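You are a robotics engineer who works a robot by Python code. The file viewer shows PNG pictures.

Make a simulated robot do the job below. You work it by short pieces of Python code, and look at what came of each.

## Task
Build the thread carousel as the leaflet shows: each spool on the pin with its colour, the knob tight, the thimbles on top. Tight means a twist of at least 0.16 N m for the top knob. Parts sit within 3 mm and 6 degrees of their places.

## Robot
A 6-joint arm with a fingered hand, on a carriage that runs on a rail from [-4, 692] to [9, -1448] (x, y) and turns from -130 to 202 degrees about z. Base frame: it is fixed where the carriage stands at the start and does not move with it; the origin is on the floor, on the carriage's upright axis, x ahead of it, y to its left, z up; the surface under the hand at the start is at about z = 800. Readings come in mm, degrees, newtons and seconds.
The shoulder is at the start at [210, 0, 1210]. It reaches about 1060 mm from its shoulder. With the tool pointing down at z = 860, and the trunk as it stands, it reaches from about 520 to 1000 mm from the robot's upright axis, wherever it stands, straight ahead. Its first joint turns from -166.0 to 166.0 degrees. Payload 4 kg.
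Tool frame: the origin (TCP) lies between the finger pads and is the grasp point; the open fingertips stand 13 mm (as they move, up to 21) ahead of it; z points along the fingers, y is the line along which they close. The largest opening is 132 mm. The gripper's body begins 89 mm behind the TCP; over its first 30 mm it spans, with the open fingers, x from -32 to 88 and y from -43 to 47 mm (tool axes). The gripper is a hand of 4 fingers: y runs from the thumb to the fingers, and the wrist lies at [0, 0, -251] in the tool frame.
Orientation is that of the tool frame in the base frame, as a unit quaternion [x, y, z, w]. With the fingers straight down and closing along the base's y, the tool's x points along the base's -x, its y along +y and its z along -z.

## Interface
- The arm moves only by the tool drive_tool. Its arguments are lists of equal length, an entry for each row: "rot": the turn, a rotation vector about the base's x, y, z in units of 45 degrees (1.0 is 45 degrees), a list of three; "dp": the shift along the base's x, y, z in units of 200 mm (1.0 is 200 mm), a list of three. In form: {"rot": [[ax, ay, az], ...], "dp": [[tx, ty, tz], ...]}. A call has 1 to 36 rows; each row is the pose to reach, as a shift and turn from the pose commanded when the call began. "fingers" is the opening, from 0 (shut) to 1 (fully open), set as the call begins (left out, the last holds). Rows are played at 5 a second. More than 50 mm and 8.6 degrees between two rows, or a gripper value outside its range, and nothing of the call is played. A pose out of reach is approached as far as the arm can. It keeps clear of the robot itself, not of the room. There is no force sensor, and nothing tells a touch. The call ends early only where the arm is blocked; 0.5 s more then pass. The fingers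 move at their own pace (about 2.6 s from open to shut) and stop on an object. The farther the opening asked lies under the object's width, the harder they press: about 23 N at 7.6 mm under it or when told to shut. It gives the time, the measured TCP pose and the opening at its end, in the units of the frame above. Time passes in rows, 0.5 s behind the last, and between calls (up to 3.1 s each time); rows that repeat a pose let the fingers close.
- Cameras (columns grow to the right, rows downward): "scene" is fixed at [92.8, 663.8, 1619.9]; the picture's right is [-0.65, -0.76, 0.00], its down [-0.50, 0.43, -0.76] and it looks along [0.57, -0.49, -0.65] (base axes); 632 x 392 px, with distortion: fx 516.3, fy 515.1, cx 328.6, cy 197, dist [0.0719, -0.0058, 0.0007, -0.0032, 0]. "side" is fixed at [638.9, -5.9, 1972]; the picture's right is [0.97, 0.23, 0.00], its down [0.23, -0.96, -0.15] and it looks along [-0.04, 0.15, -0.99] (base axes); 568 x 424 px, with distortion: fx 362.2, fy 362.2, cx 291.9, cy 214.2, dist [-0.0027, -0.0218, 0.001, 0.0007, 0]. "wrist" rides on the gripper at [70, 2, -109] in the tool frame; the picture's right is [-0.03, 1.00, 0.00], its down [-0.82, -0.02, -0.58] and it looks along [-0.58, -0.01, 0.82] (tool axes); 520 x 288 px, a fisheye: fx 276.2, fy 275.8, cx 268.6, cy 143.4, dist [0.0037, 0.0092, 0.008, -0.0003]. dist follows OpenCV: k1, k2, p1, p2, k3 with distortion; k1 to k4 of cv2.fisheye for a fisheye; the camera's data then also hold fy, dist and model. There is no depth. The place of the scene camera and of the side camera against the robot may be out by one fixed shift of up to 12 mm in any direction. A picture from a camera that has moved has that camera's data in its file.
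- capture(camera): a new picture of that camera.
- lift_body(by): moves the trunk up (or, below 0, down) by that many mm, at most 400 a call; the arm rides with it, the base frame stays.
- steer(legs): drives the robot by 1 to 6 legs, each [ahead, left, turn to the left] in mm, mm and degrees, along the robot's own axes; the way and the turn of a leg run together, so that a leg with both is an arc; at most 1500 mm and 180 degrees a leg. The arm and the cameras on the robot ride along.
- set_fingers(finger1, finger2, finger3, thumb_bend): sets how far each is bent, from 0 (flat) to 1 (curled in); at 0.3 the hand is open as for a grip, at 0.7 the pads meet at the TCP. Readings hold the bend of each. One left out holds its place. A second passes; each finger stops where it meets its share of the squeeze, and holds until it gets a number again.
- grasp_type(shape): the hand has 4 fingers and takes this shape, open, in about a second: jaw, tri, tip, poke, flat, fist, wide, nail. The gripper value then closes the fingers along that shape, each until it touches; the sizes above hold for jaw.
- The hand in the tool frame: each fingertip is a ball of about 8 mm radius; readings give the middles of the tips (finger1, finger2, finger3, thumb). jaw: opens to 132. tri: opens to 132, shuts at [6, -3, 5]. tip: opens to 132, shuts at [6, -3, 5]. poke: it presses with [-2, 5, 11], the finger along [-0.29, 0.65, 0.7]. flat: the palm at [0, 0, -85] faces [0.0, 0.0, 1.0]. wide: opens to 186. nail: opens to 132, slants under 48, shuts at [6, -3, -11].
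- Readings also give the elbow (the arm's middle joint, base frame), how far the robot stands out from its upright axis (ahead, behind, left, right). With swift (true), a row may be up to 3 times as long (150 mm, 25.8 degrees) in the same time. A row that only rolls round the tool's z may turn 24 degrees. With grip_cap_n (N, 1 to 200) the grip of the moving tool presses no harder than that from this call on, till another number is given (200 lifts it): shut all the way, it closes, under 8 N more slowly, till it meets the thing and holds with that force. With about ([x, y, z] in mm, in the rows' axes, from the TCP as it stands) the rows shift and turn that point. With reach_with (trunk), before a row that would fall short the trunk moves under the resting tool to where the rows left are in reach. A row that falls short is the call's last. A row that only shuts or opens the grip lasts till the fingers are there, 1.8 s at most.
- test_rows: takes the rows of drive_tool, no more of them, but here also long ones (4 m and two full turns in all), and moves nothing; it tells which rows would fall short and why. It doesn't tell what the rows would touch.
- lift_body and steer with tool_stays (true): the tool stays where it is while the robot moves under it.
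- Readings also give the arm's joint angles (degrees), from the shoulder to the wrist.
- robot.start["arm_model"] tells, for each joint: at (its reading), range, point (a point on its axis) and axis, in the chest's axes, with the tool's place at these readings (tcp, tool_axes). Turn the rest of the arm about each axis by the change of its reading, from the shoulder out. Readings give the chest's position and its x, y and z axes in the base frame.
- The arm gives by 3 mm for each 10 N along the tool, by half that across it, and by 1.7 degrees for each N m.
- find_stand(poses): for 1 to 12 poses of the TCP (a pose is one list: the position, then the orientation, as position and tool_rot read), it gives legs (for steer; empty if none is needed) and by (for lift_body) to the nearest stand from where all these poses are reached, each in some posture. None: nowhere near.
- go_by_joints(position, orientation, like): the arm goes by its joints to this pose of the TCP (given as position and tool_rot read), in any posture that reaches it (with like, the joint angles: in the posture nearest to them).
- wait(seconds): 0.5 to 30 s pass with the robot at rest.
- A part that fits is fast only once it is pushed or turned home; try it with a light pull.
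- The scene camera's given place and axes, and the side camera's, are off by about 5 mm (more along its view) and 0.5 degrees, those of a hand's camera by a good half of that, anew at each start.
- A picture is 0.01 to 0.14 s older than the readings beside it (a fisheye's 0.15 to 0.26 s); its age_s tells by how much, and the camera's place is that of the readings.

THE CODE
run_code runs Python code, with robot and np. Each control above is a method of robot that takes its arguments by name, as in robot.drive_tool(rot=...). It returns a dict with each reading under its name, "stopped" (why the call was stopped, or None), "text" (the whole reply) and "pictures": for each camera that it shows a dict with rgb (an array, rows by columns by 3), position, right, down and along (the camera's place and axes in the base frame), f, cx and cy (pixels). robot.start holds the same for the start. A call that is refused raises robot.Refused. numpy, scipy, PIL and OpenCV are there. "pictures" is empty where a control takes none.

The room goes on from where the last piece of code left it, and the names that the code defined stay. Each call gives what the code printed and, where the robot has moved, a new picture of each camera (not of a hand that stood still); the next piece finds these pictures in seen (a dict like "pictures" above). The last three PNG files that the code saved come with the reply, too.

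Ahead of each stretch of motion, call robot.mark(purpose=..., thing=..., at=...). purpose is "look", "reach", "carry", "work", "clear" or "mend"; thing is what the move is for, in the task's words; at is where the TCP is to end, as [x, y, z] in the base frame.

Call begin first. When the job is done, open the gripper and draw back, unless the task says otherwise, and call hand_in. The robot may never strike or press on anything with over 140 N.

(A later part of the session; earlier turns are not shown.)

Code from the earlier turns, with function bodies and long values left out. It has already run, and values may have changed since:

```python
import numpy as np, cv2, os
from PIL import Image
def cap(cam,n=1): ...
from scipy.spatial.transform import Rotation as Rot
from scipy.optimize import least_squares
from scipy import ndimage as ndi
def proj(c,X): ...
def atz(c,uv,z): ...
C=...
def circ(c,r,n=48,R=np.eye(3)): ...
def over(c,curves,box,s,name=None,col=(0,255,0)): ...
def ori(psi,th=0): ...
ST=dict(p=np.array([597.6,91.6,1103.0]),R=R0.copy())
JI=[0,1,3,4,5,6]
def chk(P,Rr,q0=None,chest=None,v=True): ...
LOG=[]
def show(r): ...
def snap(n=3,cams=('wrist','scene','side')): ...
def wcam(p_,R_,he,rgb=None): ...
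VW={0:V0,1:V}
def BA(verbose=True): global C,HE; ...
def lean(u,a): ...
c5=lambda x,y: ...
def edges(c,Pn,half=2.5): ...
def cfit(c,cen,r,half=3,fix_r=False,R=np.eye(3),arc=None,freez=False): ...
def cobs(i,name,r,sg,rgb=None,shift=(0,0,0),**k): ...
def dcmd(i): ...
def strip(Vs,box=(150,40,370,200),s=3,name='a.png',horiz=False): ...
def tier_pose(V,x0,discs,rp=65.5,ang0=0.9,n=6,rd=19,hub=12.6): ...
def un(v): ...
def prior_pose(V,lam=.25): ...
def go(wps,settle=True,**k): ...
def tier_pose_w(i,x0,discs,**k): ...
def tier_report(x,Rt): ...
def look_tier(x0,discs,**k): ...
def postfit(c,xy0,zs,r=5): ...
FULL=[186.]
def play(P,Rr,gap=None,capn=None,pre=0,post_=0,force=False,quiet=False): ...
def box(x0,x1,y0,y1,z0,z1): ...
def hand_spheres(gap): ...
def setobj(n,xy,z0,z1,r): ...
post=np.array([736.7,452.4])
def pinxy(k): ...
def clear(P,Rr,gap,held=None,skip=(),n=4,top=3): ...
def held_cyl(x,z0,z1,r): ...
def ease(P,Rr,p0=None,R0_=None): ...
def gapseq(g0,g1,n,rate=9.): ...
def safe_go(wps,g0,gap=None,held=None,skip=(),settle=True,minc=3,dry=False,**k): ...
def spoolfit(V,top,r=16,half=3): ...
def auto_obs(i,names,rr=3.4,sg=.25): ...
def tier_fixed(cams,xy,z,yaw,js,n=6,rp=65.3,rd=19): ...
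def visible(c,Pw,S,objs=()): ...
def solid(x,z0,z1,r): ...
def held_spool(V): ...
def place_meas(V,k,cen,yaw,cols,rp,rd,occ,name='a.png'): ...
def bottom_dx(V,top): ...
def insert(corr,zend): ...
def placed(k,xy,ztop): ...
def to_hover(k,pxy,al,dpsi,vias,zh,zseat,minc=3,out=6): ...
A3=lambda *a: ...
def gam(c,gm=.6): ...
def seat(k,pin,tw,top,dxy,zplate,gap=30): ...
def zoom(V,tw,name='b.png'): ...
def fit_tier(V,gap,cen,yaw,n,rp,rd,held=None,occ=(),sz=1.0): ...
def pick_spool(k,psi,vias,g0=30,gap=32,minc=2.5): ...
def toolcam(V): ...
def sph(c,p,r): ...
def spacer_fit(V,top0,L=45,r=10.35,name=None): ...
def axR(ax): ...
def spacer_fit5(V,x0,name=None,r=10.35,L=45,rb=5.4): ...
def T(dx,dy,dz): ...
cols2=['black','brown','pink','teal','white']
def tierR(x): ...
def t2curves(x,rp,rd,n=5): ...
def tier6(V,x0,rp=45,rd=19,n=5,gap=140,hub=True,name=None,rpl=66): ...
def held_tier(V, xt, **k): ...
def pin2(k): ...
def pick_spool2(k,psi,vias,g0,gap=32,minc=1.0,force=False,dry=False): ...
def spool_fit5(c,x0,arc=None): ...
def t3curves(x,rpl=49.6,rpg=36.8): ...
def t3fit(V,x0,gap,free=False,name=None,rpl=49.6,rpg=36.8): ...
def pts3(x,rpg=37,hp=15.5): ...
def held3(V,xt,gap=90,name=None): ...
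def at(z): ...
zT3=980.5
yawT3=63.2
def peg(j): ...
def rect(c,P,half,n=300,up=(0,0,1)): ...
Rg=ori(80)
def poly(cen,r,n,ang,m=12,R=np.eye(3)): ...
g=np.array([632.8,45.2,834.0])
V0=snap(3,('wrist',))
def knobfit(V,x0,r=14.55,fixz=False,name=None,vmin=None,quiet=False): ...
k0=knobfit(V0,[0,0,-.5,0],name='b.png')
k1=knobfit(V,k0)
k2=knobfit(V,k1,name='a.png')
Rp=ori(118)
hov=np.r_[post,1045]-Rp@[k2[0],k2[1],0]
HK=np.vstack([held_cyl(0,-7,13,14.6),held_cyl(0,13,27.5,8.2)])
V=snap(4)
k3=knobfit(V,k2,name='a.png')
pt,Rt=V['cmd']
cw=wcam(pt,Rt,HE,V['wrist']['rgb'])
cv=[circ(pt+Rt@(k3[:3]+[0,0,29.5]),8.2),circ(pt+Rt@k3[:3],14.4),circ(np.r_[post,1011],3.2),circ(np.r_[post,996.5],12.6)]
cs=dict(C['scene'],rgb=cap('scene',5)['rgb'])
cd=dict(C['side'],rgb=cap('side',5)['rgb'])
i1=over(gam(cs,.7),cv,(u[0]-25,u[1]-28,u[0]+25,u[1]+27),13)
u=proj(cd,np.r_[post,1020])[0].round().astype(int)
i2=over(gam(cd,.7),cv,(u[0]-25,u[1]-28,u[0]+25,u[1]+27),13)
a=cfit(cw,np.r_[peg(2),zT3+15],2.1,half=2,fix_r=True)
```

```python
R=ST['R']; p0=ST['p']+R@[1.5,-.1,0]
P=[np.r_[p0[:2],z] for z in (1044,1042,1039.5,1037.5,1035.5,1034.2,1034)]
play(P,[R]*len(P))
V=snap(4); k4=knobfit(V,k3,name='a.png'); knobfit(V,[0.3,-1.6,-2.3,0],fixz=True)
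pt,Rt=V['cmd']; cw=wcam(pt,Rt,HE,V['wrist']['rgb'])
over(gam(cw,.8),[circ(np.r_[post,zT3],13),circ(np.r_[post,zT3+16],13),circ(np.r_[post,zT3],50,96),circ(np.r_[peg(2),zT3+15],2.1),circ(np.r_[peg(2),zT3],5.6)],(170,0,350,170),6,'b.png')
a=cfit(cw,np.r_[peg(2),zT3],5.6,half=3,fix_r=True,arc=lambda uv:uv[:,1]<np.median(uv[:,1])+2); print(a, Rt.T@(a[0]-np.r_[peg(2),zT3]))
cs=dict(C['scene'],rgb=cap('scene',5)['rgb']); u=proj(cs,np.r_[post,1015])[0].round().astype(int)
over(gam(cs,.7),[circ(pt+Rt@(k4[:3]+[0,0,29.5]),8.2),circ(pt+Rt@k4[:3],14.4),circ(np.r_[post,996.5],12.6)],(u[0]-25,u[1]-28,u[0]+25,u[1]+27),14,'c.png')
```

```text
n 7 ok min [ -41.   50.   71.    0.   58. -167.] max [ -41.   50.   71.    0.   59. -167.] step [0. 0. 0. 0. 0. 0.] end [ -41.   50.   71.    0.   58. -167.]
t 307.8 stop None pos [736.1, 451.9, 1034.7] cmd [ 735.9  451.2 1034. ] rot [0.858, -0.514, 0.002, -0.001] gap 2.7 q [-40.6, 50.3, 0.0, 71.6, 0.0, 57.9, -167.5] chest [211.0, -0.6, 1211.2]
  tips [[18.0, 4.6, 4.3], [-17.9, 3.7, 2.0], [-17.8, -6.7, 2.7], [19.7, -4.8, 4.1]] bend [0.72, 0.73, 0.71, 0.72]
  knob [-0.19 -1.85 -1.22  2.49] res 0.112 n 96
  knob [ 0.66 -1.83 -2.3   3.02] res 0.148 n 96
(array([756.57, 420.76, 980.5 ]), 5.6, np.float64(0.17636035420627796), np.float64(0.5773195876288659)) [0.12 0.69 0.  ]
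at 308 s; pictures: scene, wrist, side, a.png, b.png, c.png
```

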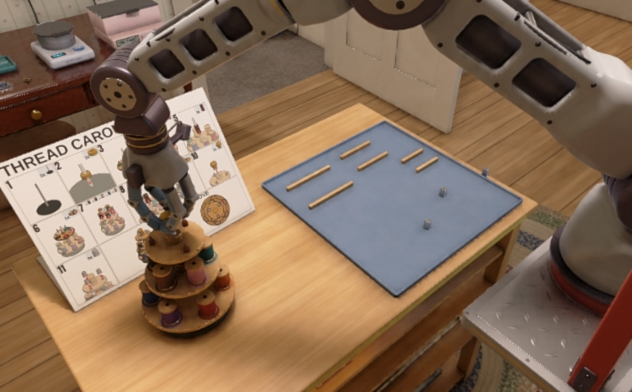

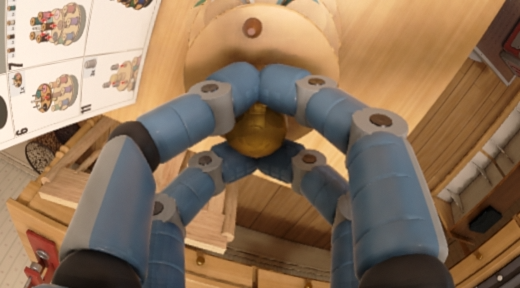

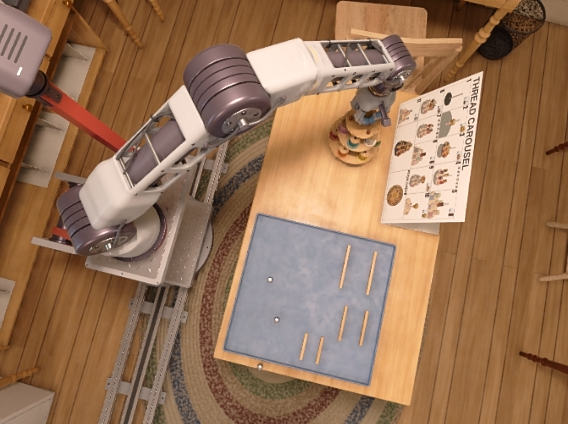

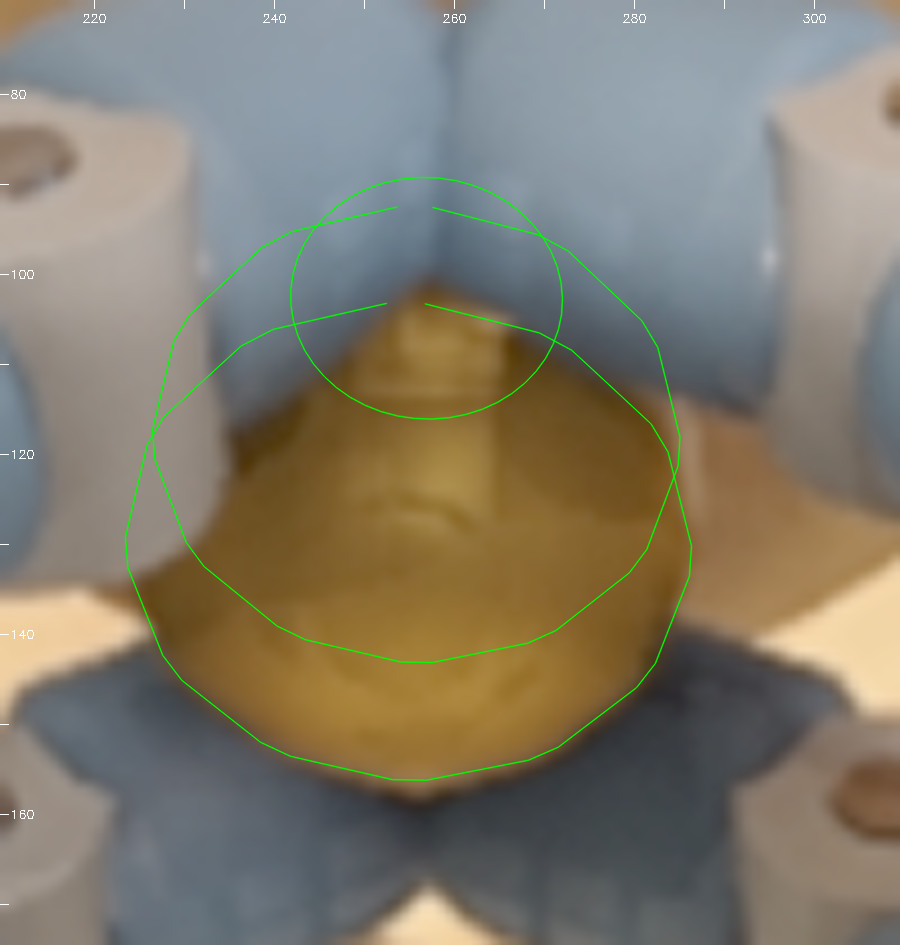

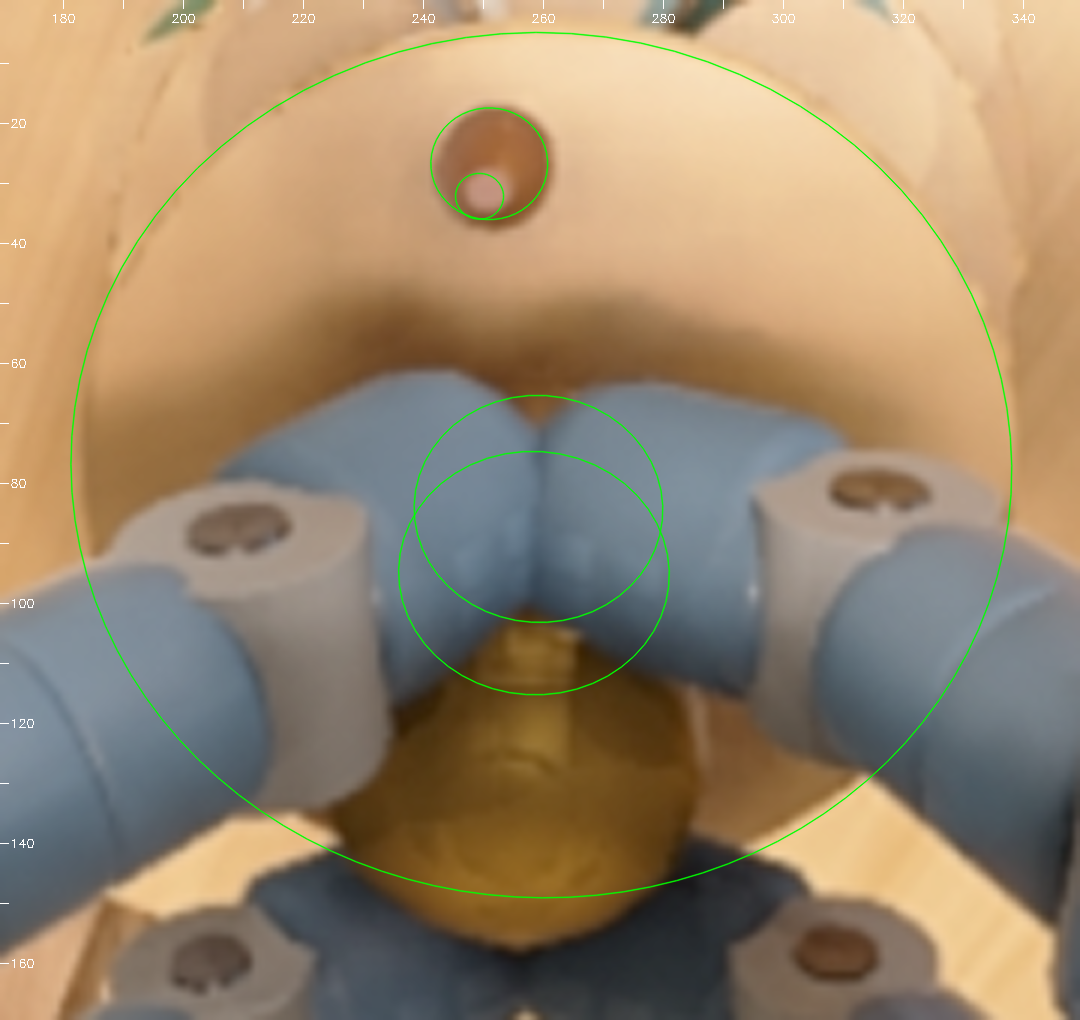

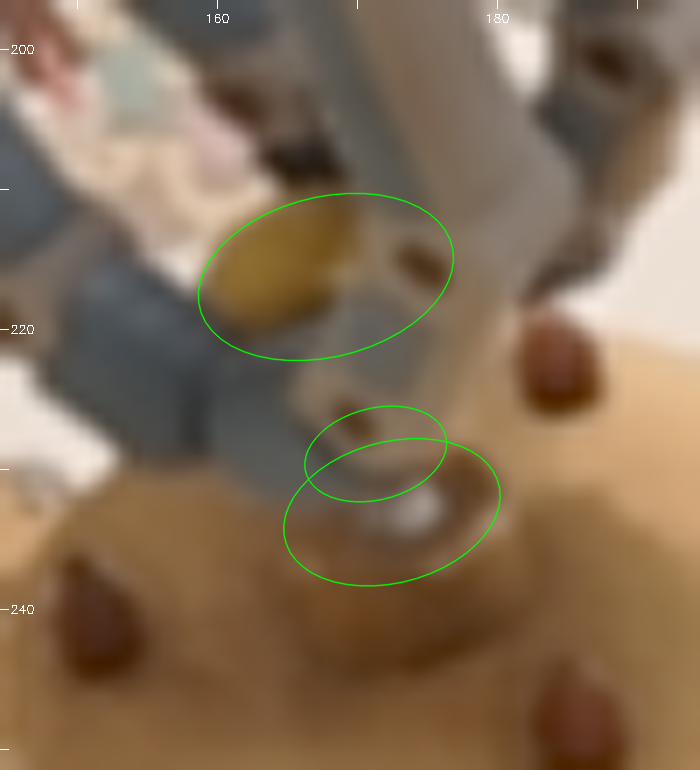

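```python
V_a=V
p1=ST['p']+R@[-.3,.5,0]
P=[np.r_[p1[:2],z] for z in (1032.6,1031.2,1030.5,1030.5)]
play(P,[R]*len(P))
V=snap(4); k5=knobfit(V,k4,name='a.png'); knobfit(V,[0.3,-1.6,-2.3,0],fixz=True)
def relpose(Va,Vb):
    """actual camera shift between two wrist pictures from static features on known planes"""
    ca=wcam(*Va['cmd'],HE,Va['wrist']['rgb']); ga=cv2.cvtColor(Va['wrist']['rgb'],cv2.COLOR_RGB2GRAY); gb=cv2.cvtColor(Vb['wrist']['rgb'],cv2.COLOR_RGB2GRAY)
    out=[]
    for nm,P0,w in (('peg',np.r_[peg(2),zT3+6],14),):
        ua=proj(ca,P0)[0]; cb=wcam(*Vb['cmd'],HE); ub=proj(cb,P0)[0]
        p1,st,er=cv2.calcOpticalFlowPyrLK(ga,gb,ua[None].astype(np.float32),ub[None].astype(np.float32),winSize=(2*w+1,)*2,maxLevel=0,flags=cv2.OPTFLOW_USE_INITIAL_FLOW); out.append((nm,p1[0]-ub))
    return out
print(relpose(V_a,V))
d=np.abs(V['wrist']['rgb'].astype(int)-V_a['wrist']['rgb']).sum(2)
Image.fromarray(np.hstack([cv2.resize(np.clip(d[40:200,150:370]*3,0,255).astype(np.uint8),None,fx=4,fy=4)])).save('b.png')
ca=dict(C['scene'],rgb=cap('scene',6)['rgb']); u=proj(ca,np.r_[post,1015])[0].round().astype(int)
i0=over(gam(cs,.7),[],(u[0]-25,u[1]-28,u[0]+25,u[1]+27),12); i1=over(gam(ca,.7),[],(u[0]-25,u[1]-28,u[0]+25,u[1]+27),12); Image.fromarray(np.hstack([i0,i1])).save('c.png')
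ga=cv2.cvtColor(cs['rgb'],cv2.COLOR_RGB2GRAY); gb=cv2.cvtColor(ca['rgb'],cv2.COLOR_RGB2GRAY)
for P0 in (pt+[0,0,110],pt+[0,0,45]):
    ua=proj(ca,P0)[0]; p1_,st,er=cv2.calcOpticalFlowPyrLK(ga,gb,ua[None].astype(np.float32),None,winSize=(31,31),maxLevel=1); print('scene flow',p1_[0]-ua,'expected',proj(ca,P0+ST['p']-pt)[0]-ua)
```

```text
n 4 ok min [ -41.   50.   72.    0.   58. -167.] max [ -41.   51.   72.    0.   58. -167.] step [0. 0. 0. 0. 0. 0.] end [ -41.   51.   72.    0.   58. -167.]
t 308.6 stop None pos [734.1, 451.3, 1031.2] cmd [ 735.3  451.2 1030.5] rot [0.858, -0.514, 0.003, -0.001] gap 2.7 q [-40.7, 50.4, 0.0, 72.0, -0.2, 57.4, -167.3] chest [210.9, -0.5, 1211.2]
  tips [[18.5, 5.1, 2.8], [-17.9, 3.7, 2.0], [-17.8, -6.7, 2.7], [19.7, -4.8, 4.1]] bend [0.72, 0.72, 0.71, 0.72]
  knob [ 1.2  -1.56 -2.93  9.29] res 0.101 n 95
  knob [ 0.68 -1.61 -2.3  14.62] res 0.104 n 95
[('peg', array([-1.16, -0.82]))]
scene flow [1.07 2.36] expected [0.68 2.02]
scene flow [0.85 1.93] expected [0.62 1.84]
at 309 s; pictures: scene, wrist, side, a.png, b.png, c.png
```

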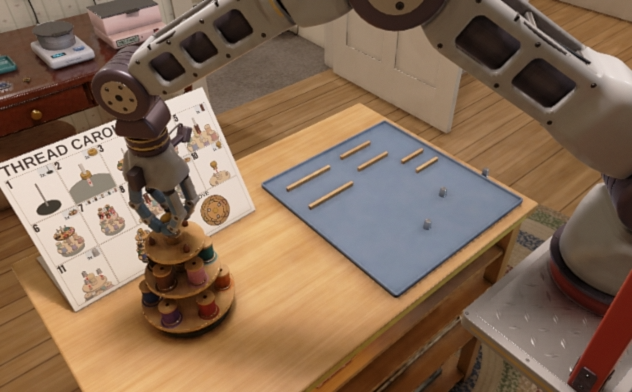

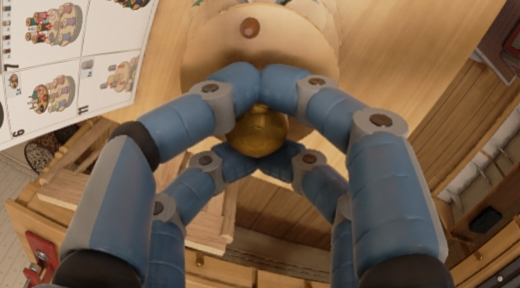

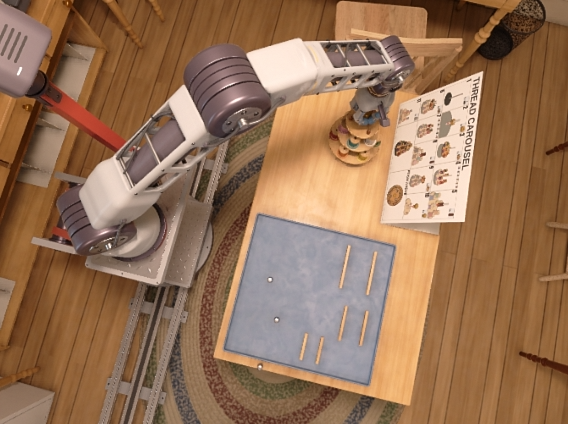

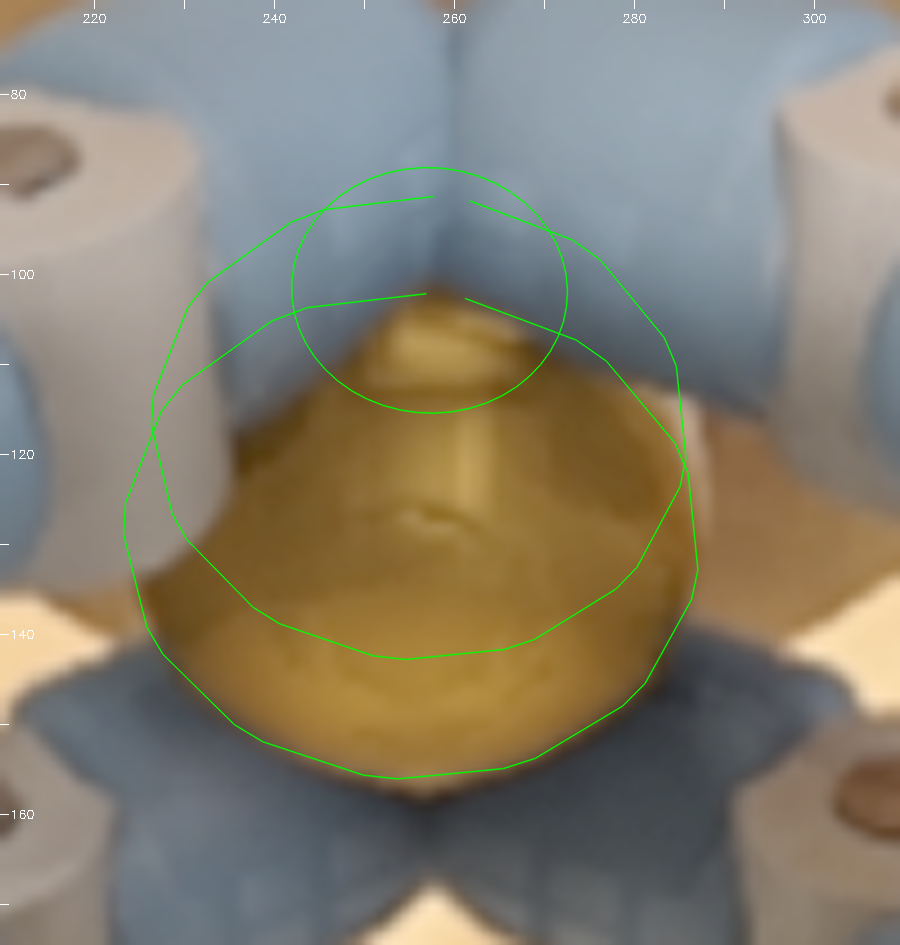

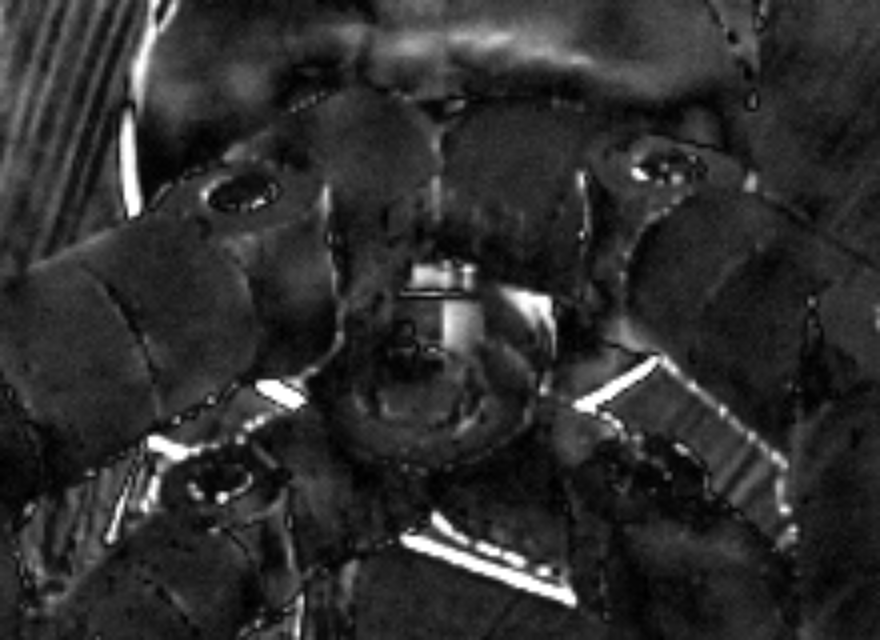

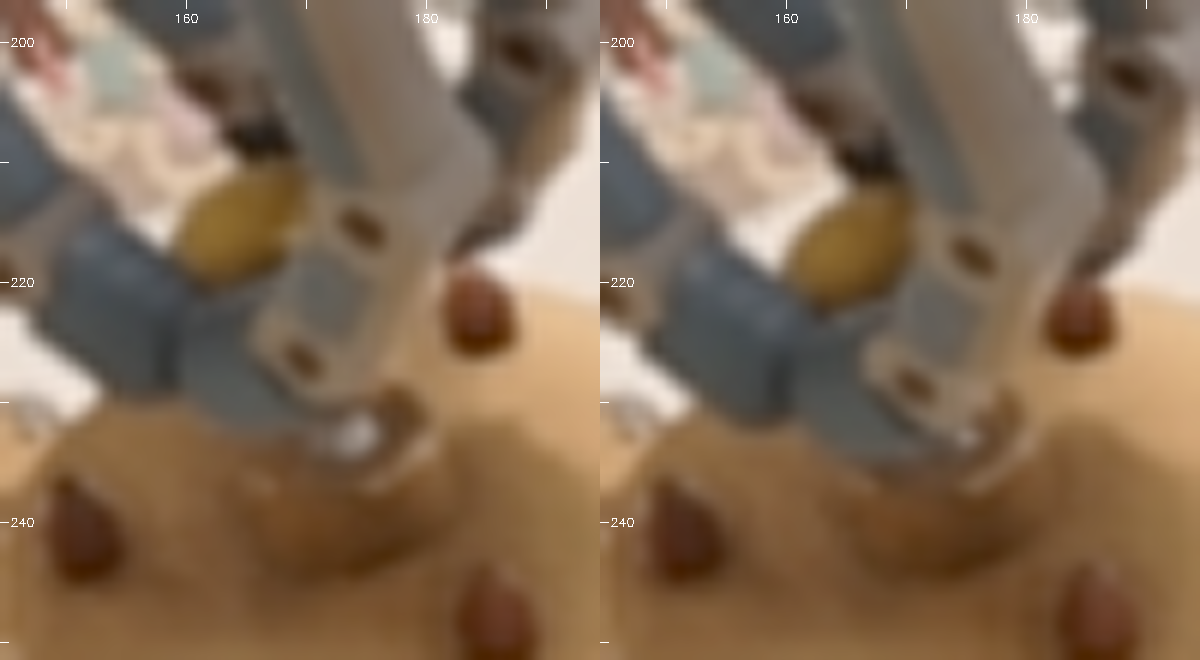

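```python
def psi_now():
    return ST.get('psi')
def roll(dpsi,dz,axis_off,step=14,ramp=3,gap=None,capn=None,dxy=(0,0),hold=0):
    """turn about the vertical through the tool point axis_off (tool x,y)"""
    v=[];tot=abs(dpsi)
    n=int(np.ceil(tot/step))+ramp; w=np.minimum(np.minimum(np.arange(1,n+1),np.arange(n,0,-1))/(ramp+1),1); a=np.cumsum(w)/w.sum()
    while (np.diff(np.r_[0,a]).max()*tot)>step+.01:
        n+=1; w=np.minimum(np.minimum(np.arange(1,n+1),np.arange(n,0,-1))/(ramp+1),1); a=np.cumsum(w)/w.sum()
    a=np.r_[a,[1]*hold]
    p0,R0_=ST['p'].copy(),ST['R'].copy(); off=np.r_[axis_off,0]; cen=p0+R0_@off
    Rs=[Rot.from_euler('z',t*dpsi,degrees=True).as_matrix()@R0_ for t in a]; P=[cen+np.r_[dxy,dz]*t-R_@off for t,R_ in zip(a,Rs)]
    Q,bad=chk(P,Rs,v=False)
    if bad: chk(P,Rs); raise RuntimeError('range')
    kw={}
    if gap is not None: kw['fingers']=gap/FULL[0]
    if capn is not None: kw['grip_cap_n']=capn
    args=dict(rot=[[0,0,float(t*dpsi/45)] for t in a],dp=[((p-p0)/200).tolist() for p in P])
    try: r=robot.drive_tool(**args,**kw)
    except robot.Refused as e:
        print('refused:',e); r=robot.drive_tool(**args,swift=True,**kw)
    ST['p']=P[-1]; ST['R']=Rs[-1]; ST['q']=np.array(r['joint angles'])[JI]; ST['r']=r; LOG.append((ST['p'].copy(),ST['R'].copy(),{k:v for k,v in r.items() if k!='pictures'})); show(r)
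    if r['stopped']: print(r['text']); raise RuntimeError('stopped')
    return r
robot.mark(purpose='work',thing='top knob',at=[737,452,1024])
kax=np.array([0.6,-1.65]); print('axis now',ST['p']+ST['R']@np.r_[kax,0])
V_a=V
roll(-180,-0.8,kax,step=12,dxy=(post-(ST['p']+ST['R']@np.r_[kax,0])[:2]))
V=snap(4); k6=knobfit(V,k5,name='a.png'); knobfit(V,[0.3,-1.6,-2.3,0],fixz=True)
pt,Rt=V['cmd']; cw=wcam(pt,Rt,HE,V['wrist']['rgb'])
over(gam(cw,.7),t3curves(np.r_[post,zT3,0,0,yawT3],50,37.3),(160,0,360,180),5,'b.png')
ca=dict(C['scene'],rgb=cap('scene',6)['rgb'])
over(gam(ca,.7),[circ(pt+Rt@(k6[:3]+[0,0,29.5]),8.2),circ(pt+Rt@k6[:3],14.4)]+t3curves(np.r_[post,zT3,0,0,yawT3],50,37.3)[1:],(u[0]-40,u[1]-30,u[0]+45,u[1]+45),10,'c.png')
```

```text
axis now [ 737.01  451.46 1030.5 ]
t 312.5 stop None pos [739.4, 453.2, 1030.4] cmd [ 738.4  452.6 1029.7] rot [0.515, 0.857, -0.001, -0.001] gap 2.5 q [-40.5, 51.2, 0.0, 70.5, 0.2, 58.5, 12.3] chest [210.9, -0.7, 1211.3]
  tips [[18.5, 5.1, 2.8], [-17.9, 3.7, 2.0], [-17.8, -6.7, 2.7], [20.1, -3.2, 2.6]] bend [0.72, 0.73, 0.71, 0.72]
  knob [ 0.29 -1.91 -1.91 24.47] res 0.084 n 97
  knob [ 0.61 -1.88 -2.3  24.61] res 0.093 n 96
at 313 s; pictures: scene, wrist, side, a.png, b.png, c.png
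```

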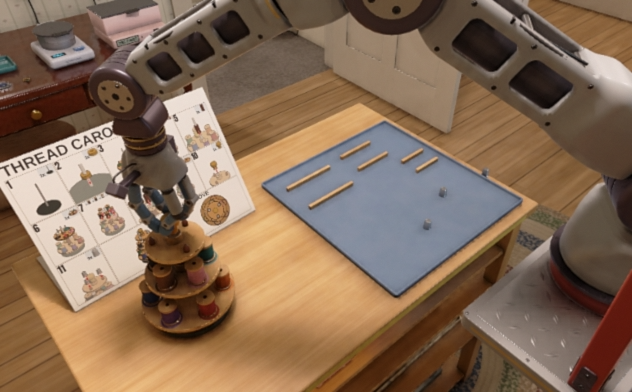

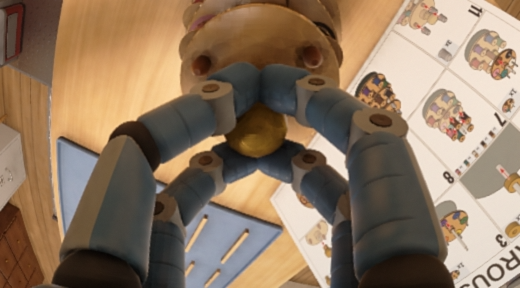

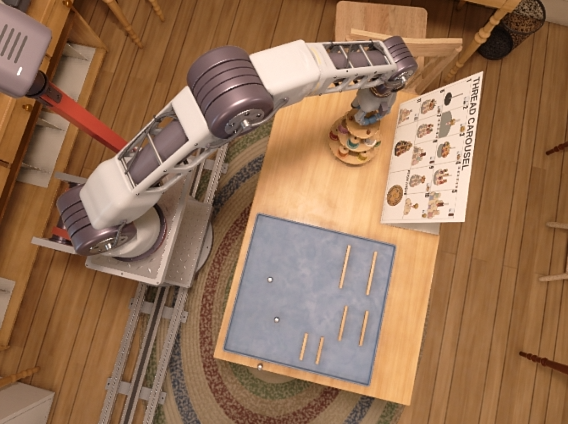

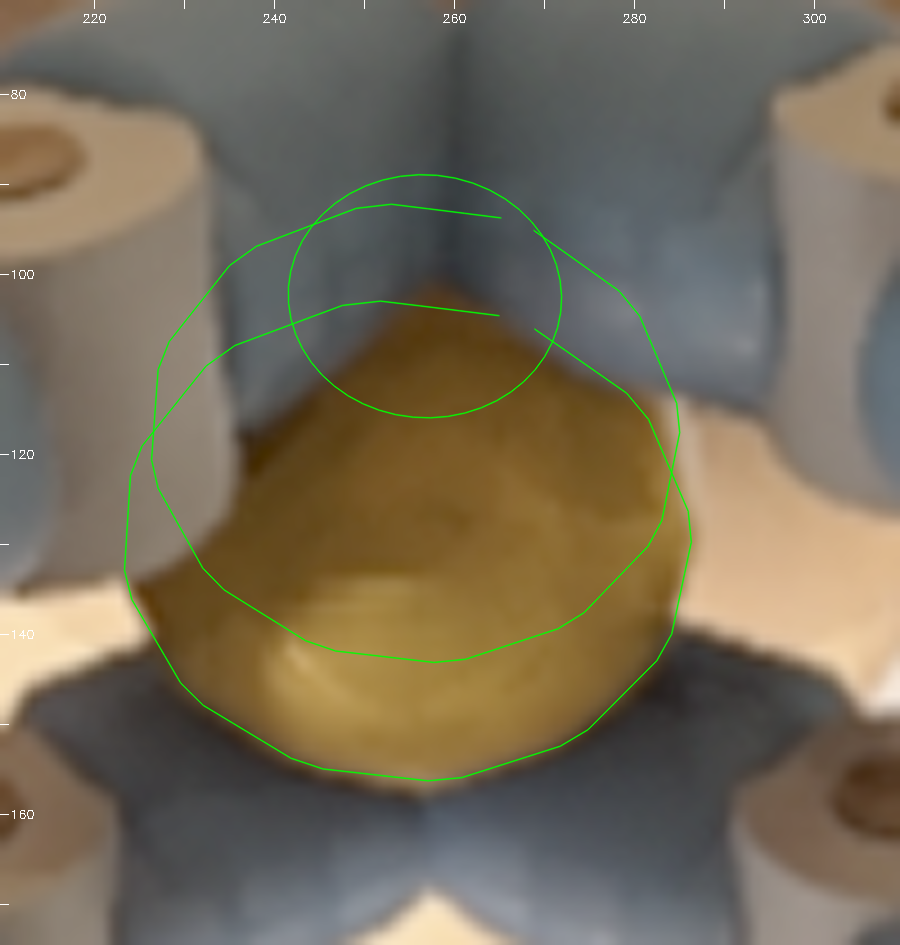

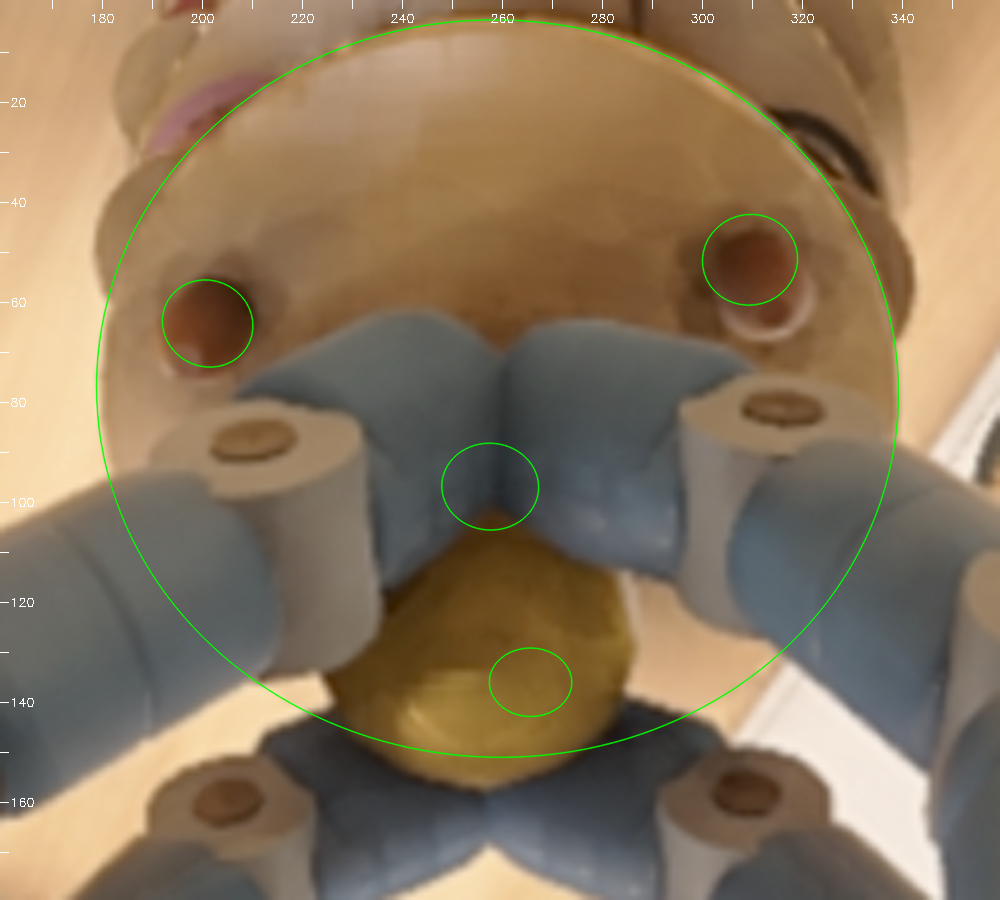

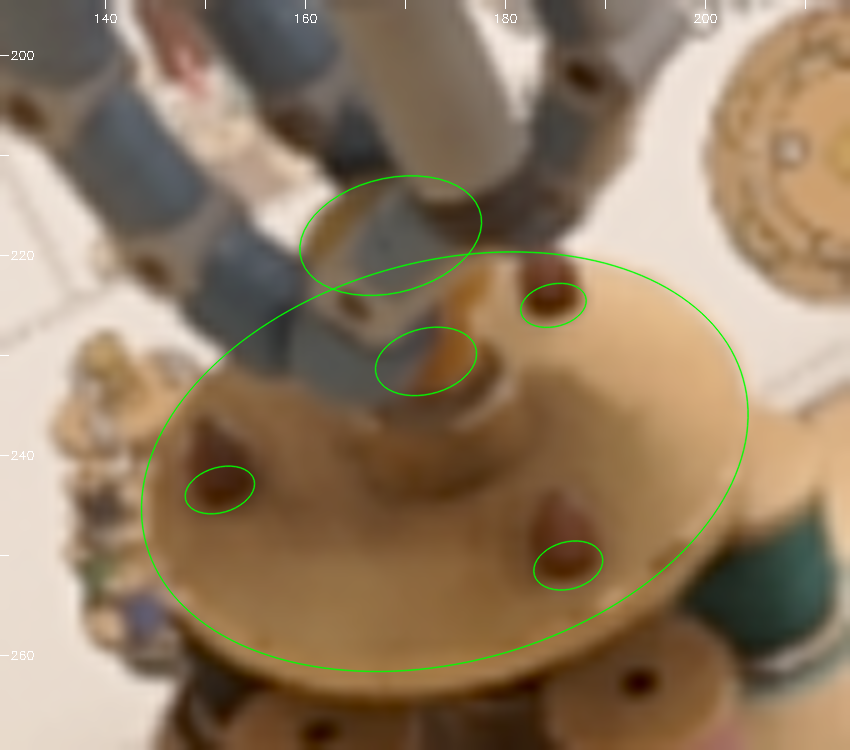

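```python
kax=np.array([0.5,-1.8])
roll(-154,-0.8,kax,step=16)
V1=snap(3,('wrist',)); k7=knobfit(V1,k6)
pc=np.r_[post,ST['p'][2]]
play([ST['p'],(ST['p']+pc)/2,pc],[ST['R']]*3,gap=26,capn=200,quiet=True)
V=snap(4); k8=knobfit(V,[0,0,-2,0],name='a.png')
pt,Rt=V['cmd']; cw=wcam(pt,Rt,HE,V['wrist']['rgb']); print('knob edge z',(pt+Rt@k8[:3]))
over(gam(cw,.7),t3curves(np.r_[post,zT3,0,0,yawT3],50,37.3)[1:]+[circ(np.r_[post,zT3+16],13)],(160,0,360,180),5,'b.png')
ca=dict(C['scene'],rgb=cap('scene',6)['rgb'])
over(gam(ca,.7),[circ(pt+Rt@(k8[:3]+[0,0,29.5]),8.2),circ(pt+Rt@k8[:3],14.4)],(u[0]-25,u[1]-28,u[0]+25,u[1]+27),14,'c.png')
```

```text
t 315.5 stop None pos [735.4, 452.1, 1029.6] cmd [ 735.2  451.1 1028.9] rot [0.951, -0.31, -0.001, -0.001] gap 2.2 q [-40.6, 50.6, 0.0, 71.8, 0.1, 57.7, 166.7] chest [210.9, -0.8, 1211.2]
  tips [[18.5, 5.1, 2.8], [-17.9, 3.7, 2.0], [-17.8, -6.7, 2.7], [20.1, -3.2, 2.6]] bend [0.72, 0.73, 0.71, 0.72]
  knob [ 1.14 -1.97 -2.86 26.68] res 0.129 n 94
t 316.9 stop None pos [735.6, 451.7, 1030.2] cmd [ 736.7  452.4 1028.9] rot [0.951, -0.308, -0.002, -0.001] gap 26.8 q [-40.6, 50.8, 0.0, 71.4, 0.3, 57.8, 166.3] chest [210.9, -0.6, 1211.2]
  tips [[18.3, 20.3, 5.7], [-18.3, 20.8, 5.8], [-17.4, -21.0, 6.8], [18.0, -21.3, 5.2]] bend [0.62, 0.62, 0.62, 0.62]
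  knob [ 3.4  -0.67 -6.83  4.86] res 0.094 n 103
knob edge z [ 739.84  450.95 1035.73]
at 317 s; pictures: scene, wrist, side, a.png, b.png, c.png
```

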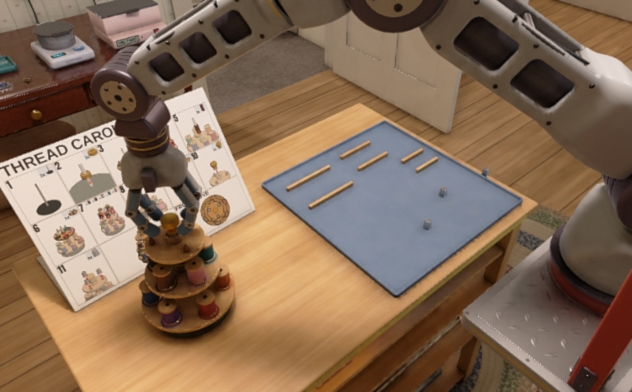

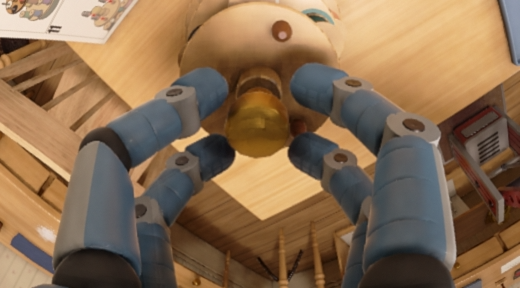

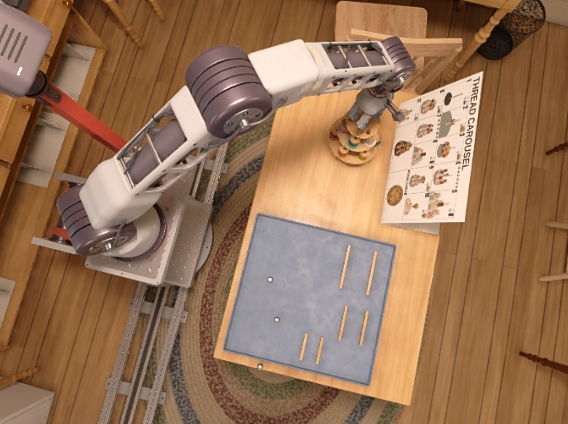

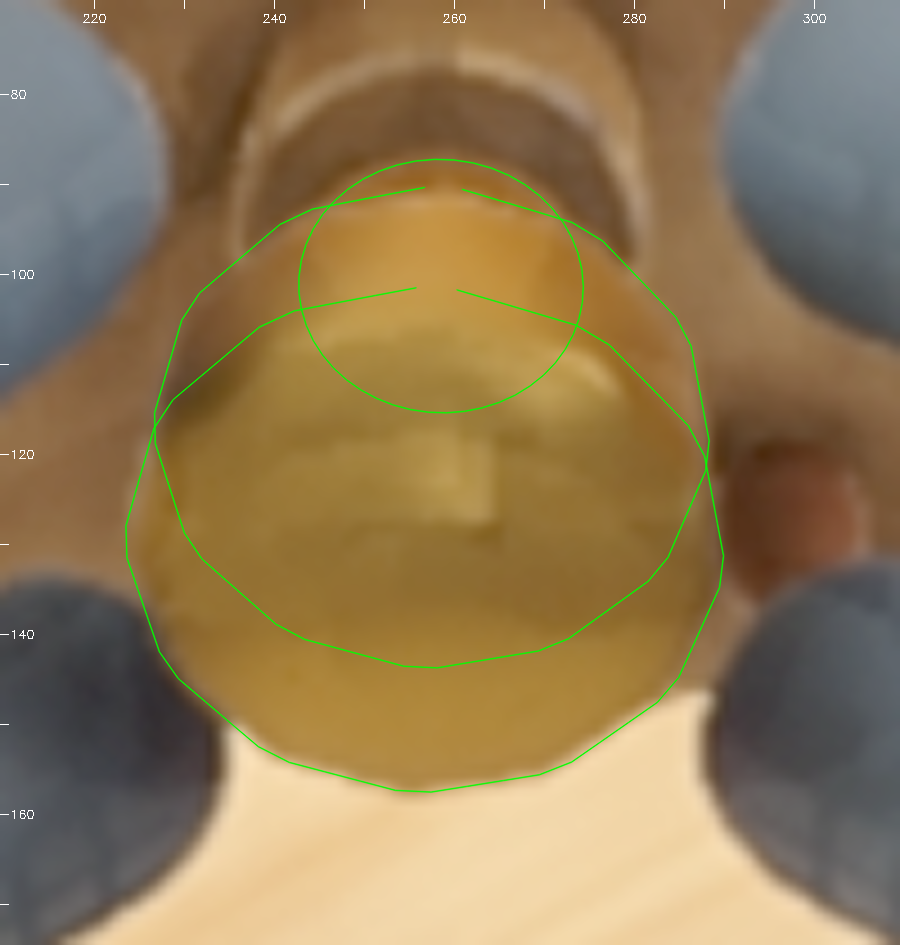

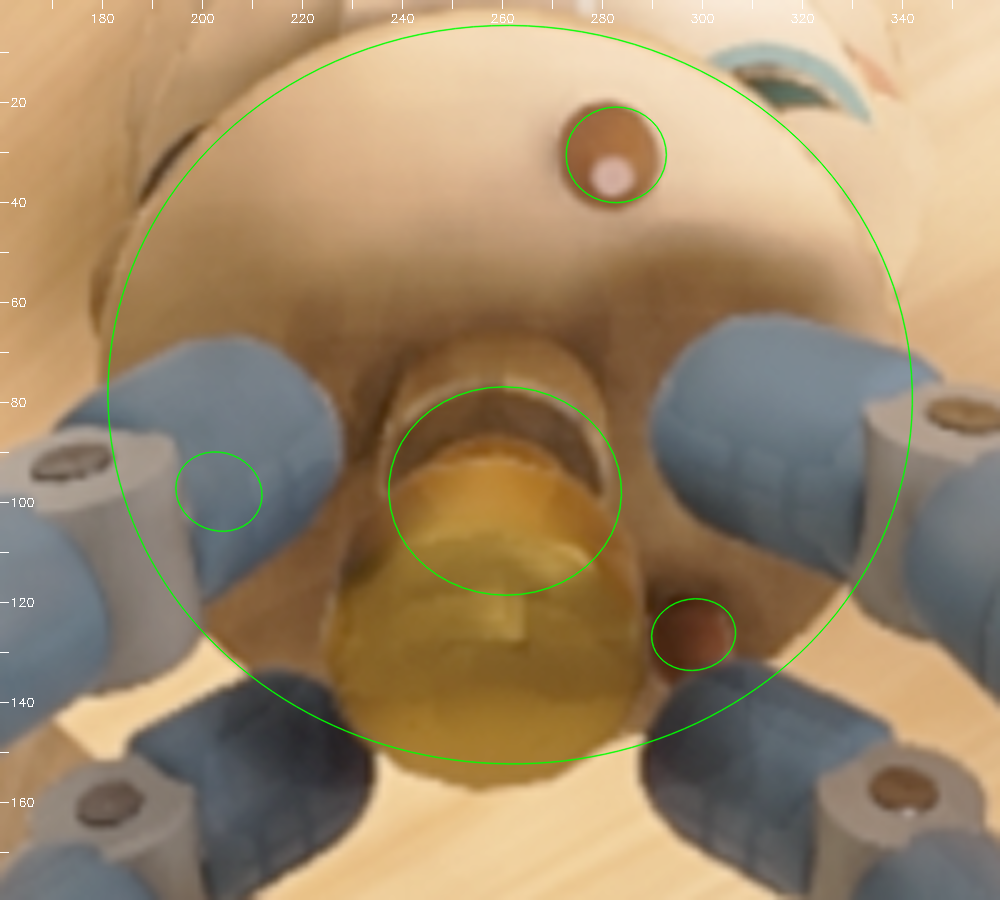

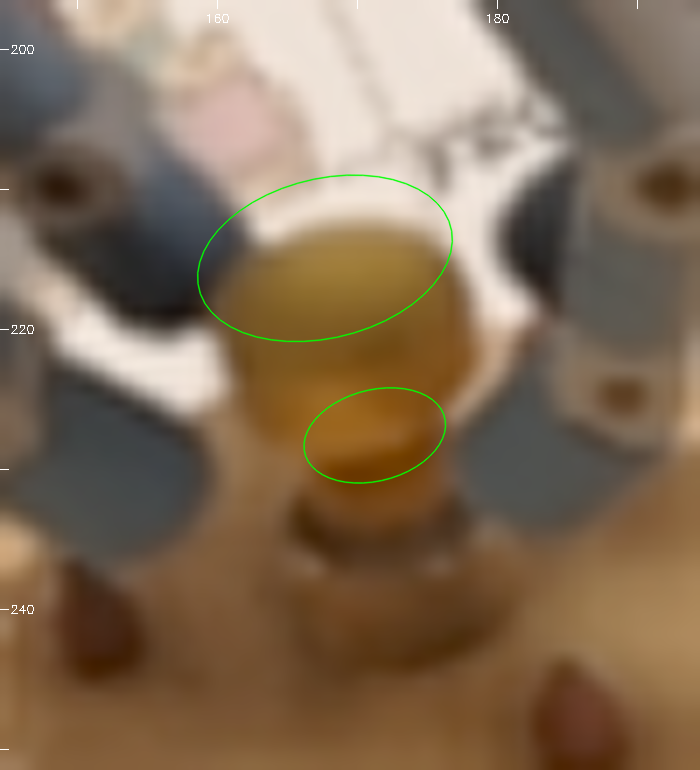

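```python
def kgap(V,zb0=1001,name=None):
    pt,Rt=V['cmd']; cw=wcam(pt,Rt,HE,V['wrist']['rgb']); xa=Rt[:,0]
    # hub top rim (near half) gives the axis
    hub=np.r_[post,zT3+16]
    def arcp(cen,r,a0,a1,n=41):
        t=np.radians(np.linspace(a0,a1,n)); return cen+r*(np.cos(t)[:,None]*Rt[:,0]+np.sin(t)[:,None]*Rt[:,1])
    xy=post.copy()
    for h in(3,2,1.6):
        cu=arcp(np.r_[xy,hub[2]],12.1,-85,85); tg,N,ok=edges(cw,cu,h)
        xy=least_squares(lambda y:((proj(cw,arcp(np.r_[y,hub[2]],12.1,-85,85))-tg)*N).sum(1)[ok],xy,loss='cauchy',f_scale=.25).x
    zb=zb0; ze=zb0+29.5
    for h in(4,2.5,1.6):
        tg,N,ok=edges(cw,arcp(np.r_[xy,zb],8.2,-30,30),h)
        zb=least_squares(lambda y:((proj(cw,arcp(np.r_[xy,y],8.2,-30,30))-tg)*N).sum(1)[ok],[zb],loss='cauchy',f_scale=.25).x[0]
        tg,N,ok=edges(cw,arcp(np.r_[xy,ze],14.3,135,225),h)
        ze=least_squares(lambda y:((proj(cw,arcp(np.r_[xy,y],14.3,135,225))-tg)*N).sum(1)[ok],[ze],loss='cauchy',f_scale=.25).x[0]
    print('  axis',xy.round(2),'tool',(Rt.T@(np.r_[xy,0]-pt))[:2].round(2),'neck bottom',round(zb,2),'head edge',round(ze,2))
    if name: over(gam(cw,.7),[arcp(np.r_[xy,hub[2]],12.1,-85,85),arcp(np.r_[xy,zb],8.2,-30,30),arcp(np.r_[xy,ze],14.3,135,225)],(215,60,305,170),9,name)
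    return xy,zb,ze
xy,zb,ze=kgap(V,name='a.png')
for z in (997,999,1001,1003): print(z,proj(ca,circ(np.r_[post,z],8.2))[:,1].max().round(2),proj(ca,circ(np.r_[post,z+29.5],14.3))[:,1].min().round(2))
ln=np.array([np.r_[post,z] for z in np.arange(975,1055,1.5)]); uv=proj(ca,ln)
prof=np.stack([ndi.map_coordinates(ca['rgb'][...,k].astype(float),[uv[:,1],uv[:,0]],order=1) for k in range(3)],1)
print(np.c_[ln[:,2],uv[:,1],prof].round(0).astype(int).tolist())
SC0=ca
```

```text
axis [737.96 452.98] tool [ 0.68 -1.21] neck bottom 1005.47 head edge 1032.17
997 236.27 214.43
999 235.44 213.56
1001 234.6 212.69
1003 233.76 211.82
[[975, 242, 53, 28, 9], [976, 241, 57, 30, 10], [978, 241, 60, 32, 12], [980, 240, 63, 34, 13], [981, 239, 64, 35, 13], [982, 239, 65, 36, 14], [984, 238, 65, 37, 16], [986, 238, 63, 37, 18], [987, 237, 60, 36, 18], [988, 236, 55, 32, 15], [990, 236, 51, 29, 13], [992, 235, 49, 27, 9], [993, 234, 55, 28, 8], [994, 234, 65, 32, 9], [996, 233, 75, 38, 10], [998, 233, 81, 40, 10], [999, 232, 82, 39, 7], [1000, 231, 80, 36, 3], [1002, 231, 78, 34, 1], [1004, 230, 77, 33, 0], [1005, 229, 85, 38, 1], [1006, 229, 97, 47, 5], [1008, 228, 113, 60, 13], [1010, 228, 121, 66, 15], [1011, 227, 123, 67, 14], [1012, 226, 121, 65, 11], [1014, 226, 118, 63, 10], [1016, 225, 115, 61, 10], [1017, 224, 111, 60, 11], [1018, 224, 105, 57, 10], [1020, 223, 96, 51, 8], [1022, 222, 90, 49, 8], [1023, 222, 87, 50, 10], [1024, 221, 87, 52, 12], [1026, 221, 90, 55, 13], [1028, 220, 93, 58, 15], [1029, 219, 98, 62, 17], [1030, 219, 103, 68, 19], [1032, 218, 109, 73, 21], [1034, 217, 115, 78, 23], [1035, 217, 121, 84, 27], [1036, 216, 127, 89, 30], [1038, 215, 130, 92, 34], [1040, 215, 131, 95, 41], [1041, 214, 134, 100, 52], [1042, 213, 151, 122, 82], [1044, 213, 183, 157, 126], [1046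, 212, 218, 195, 172], [1047, 211, 223, 201, 181], [1048, 211, 211, 188, 169], [1050, 210, 194, 168, 147], [1052, 209, 184, 155, 132], [1053, 209, 182, 151, 128], [1054, 208, 183, 151, 128]]
at 317 s; pictures: a.png
```

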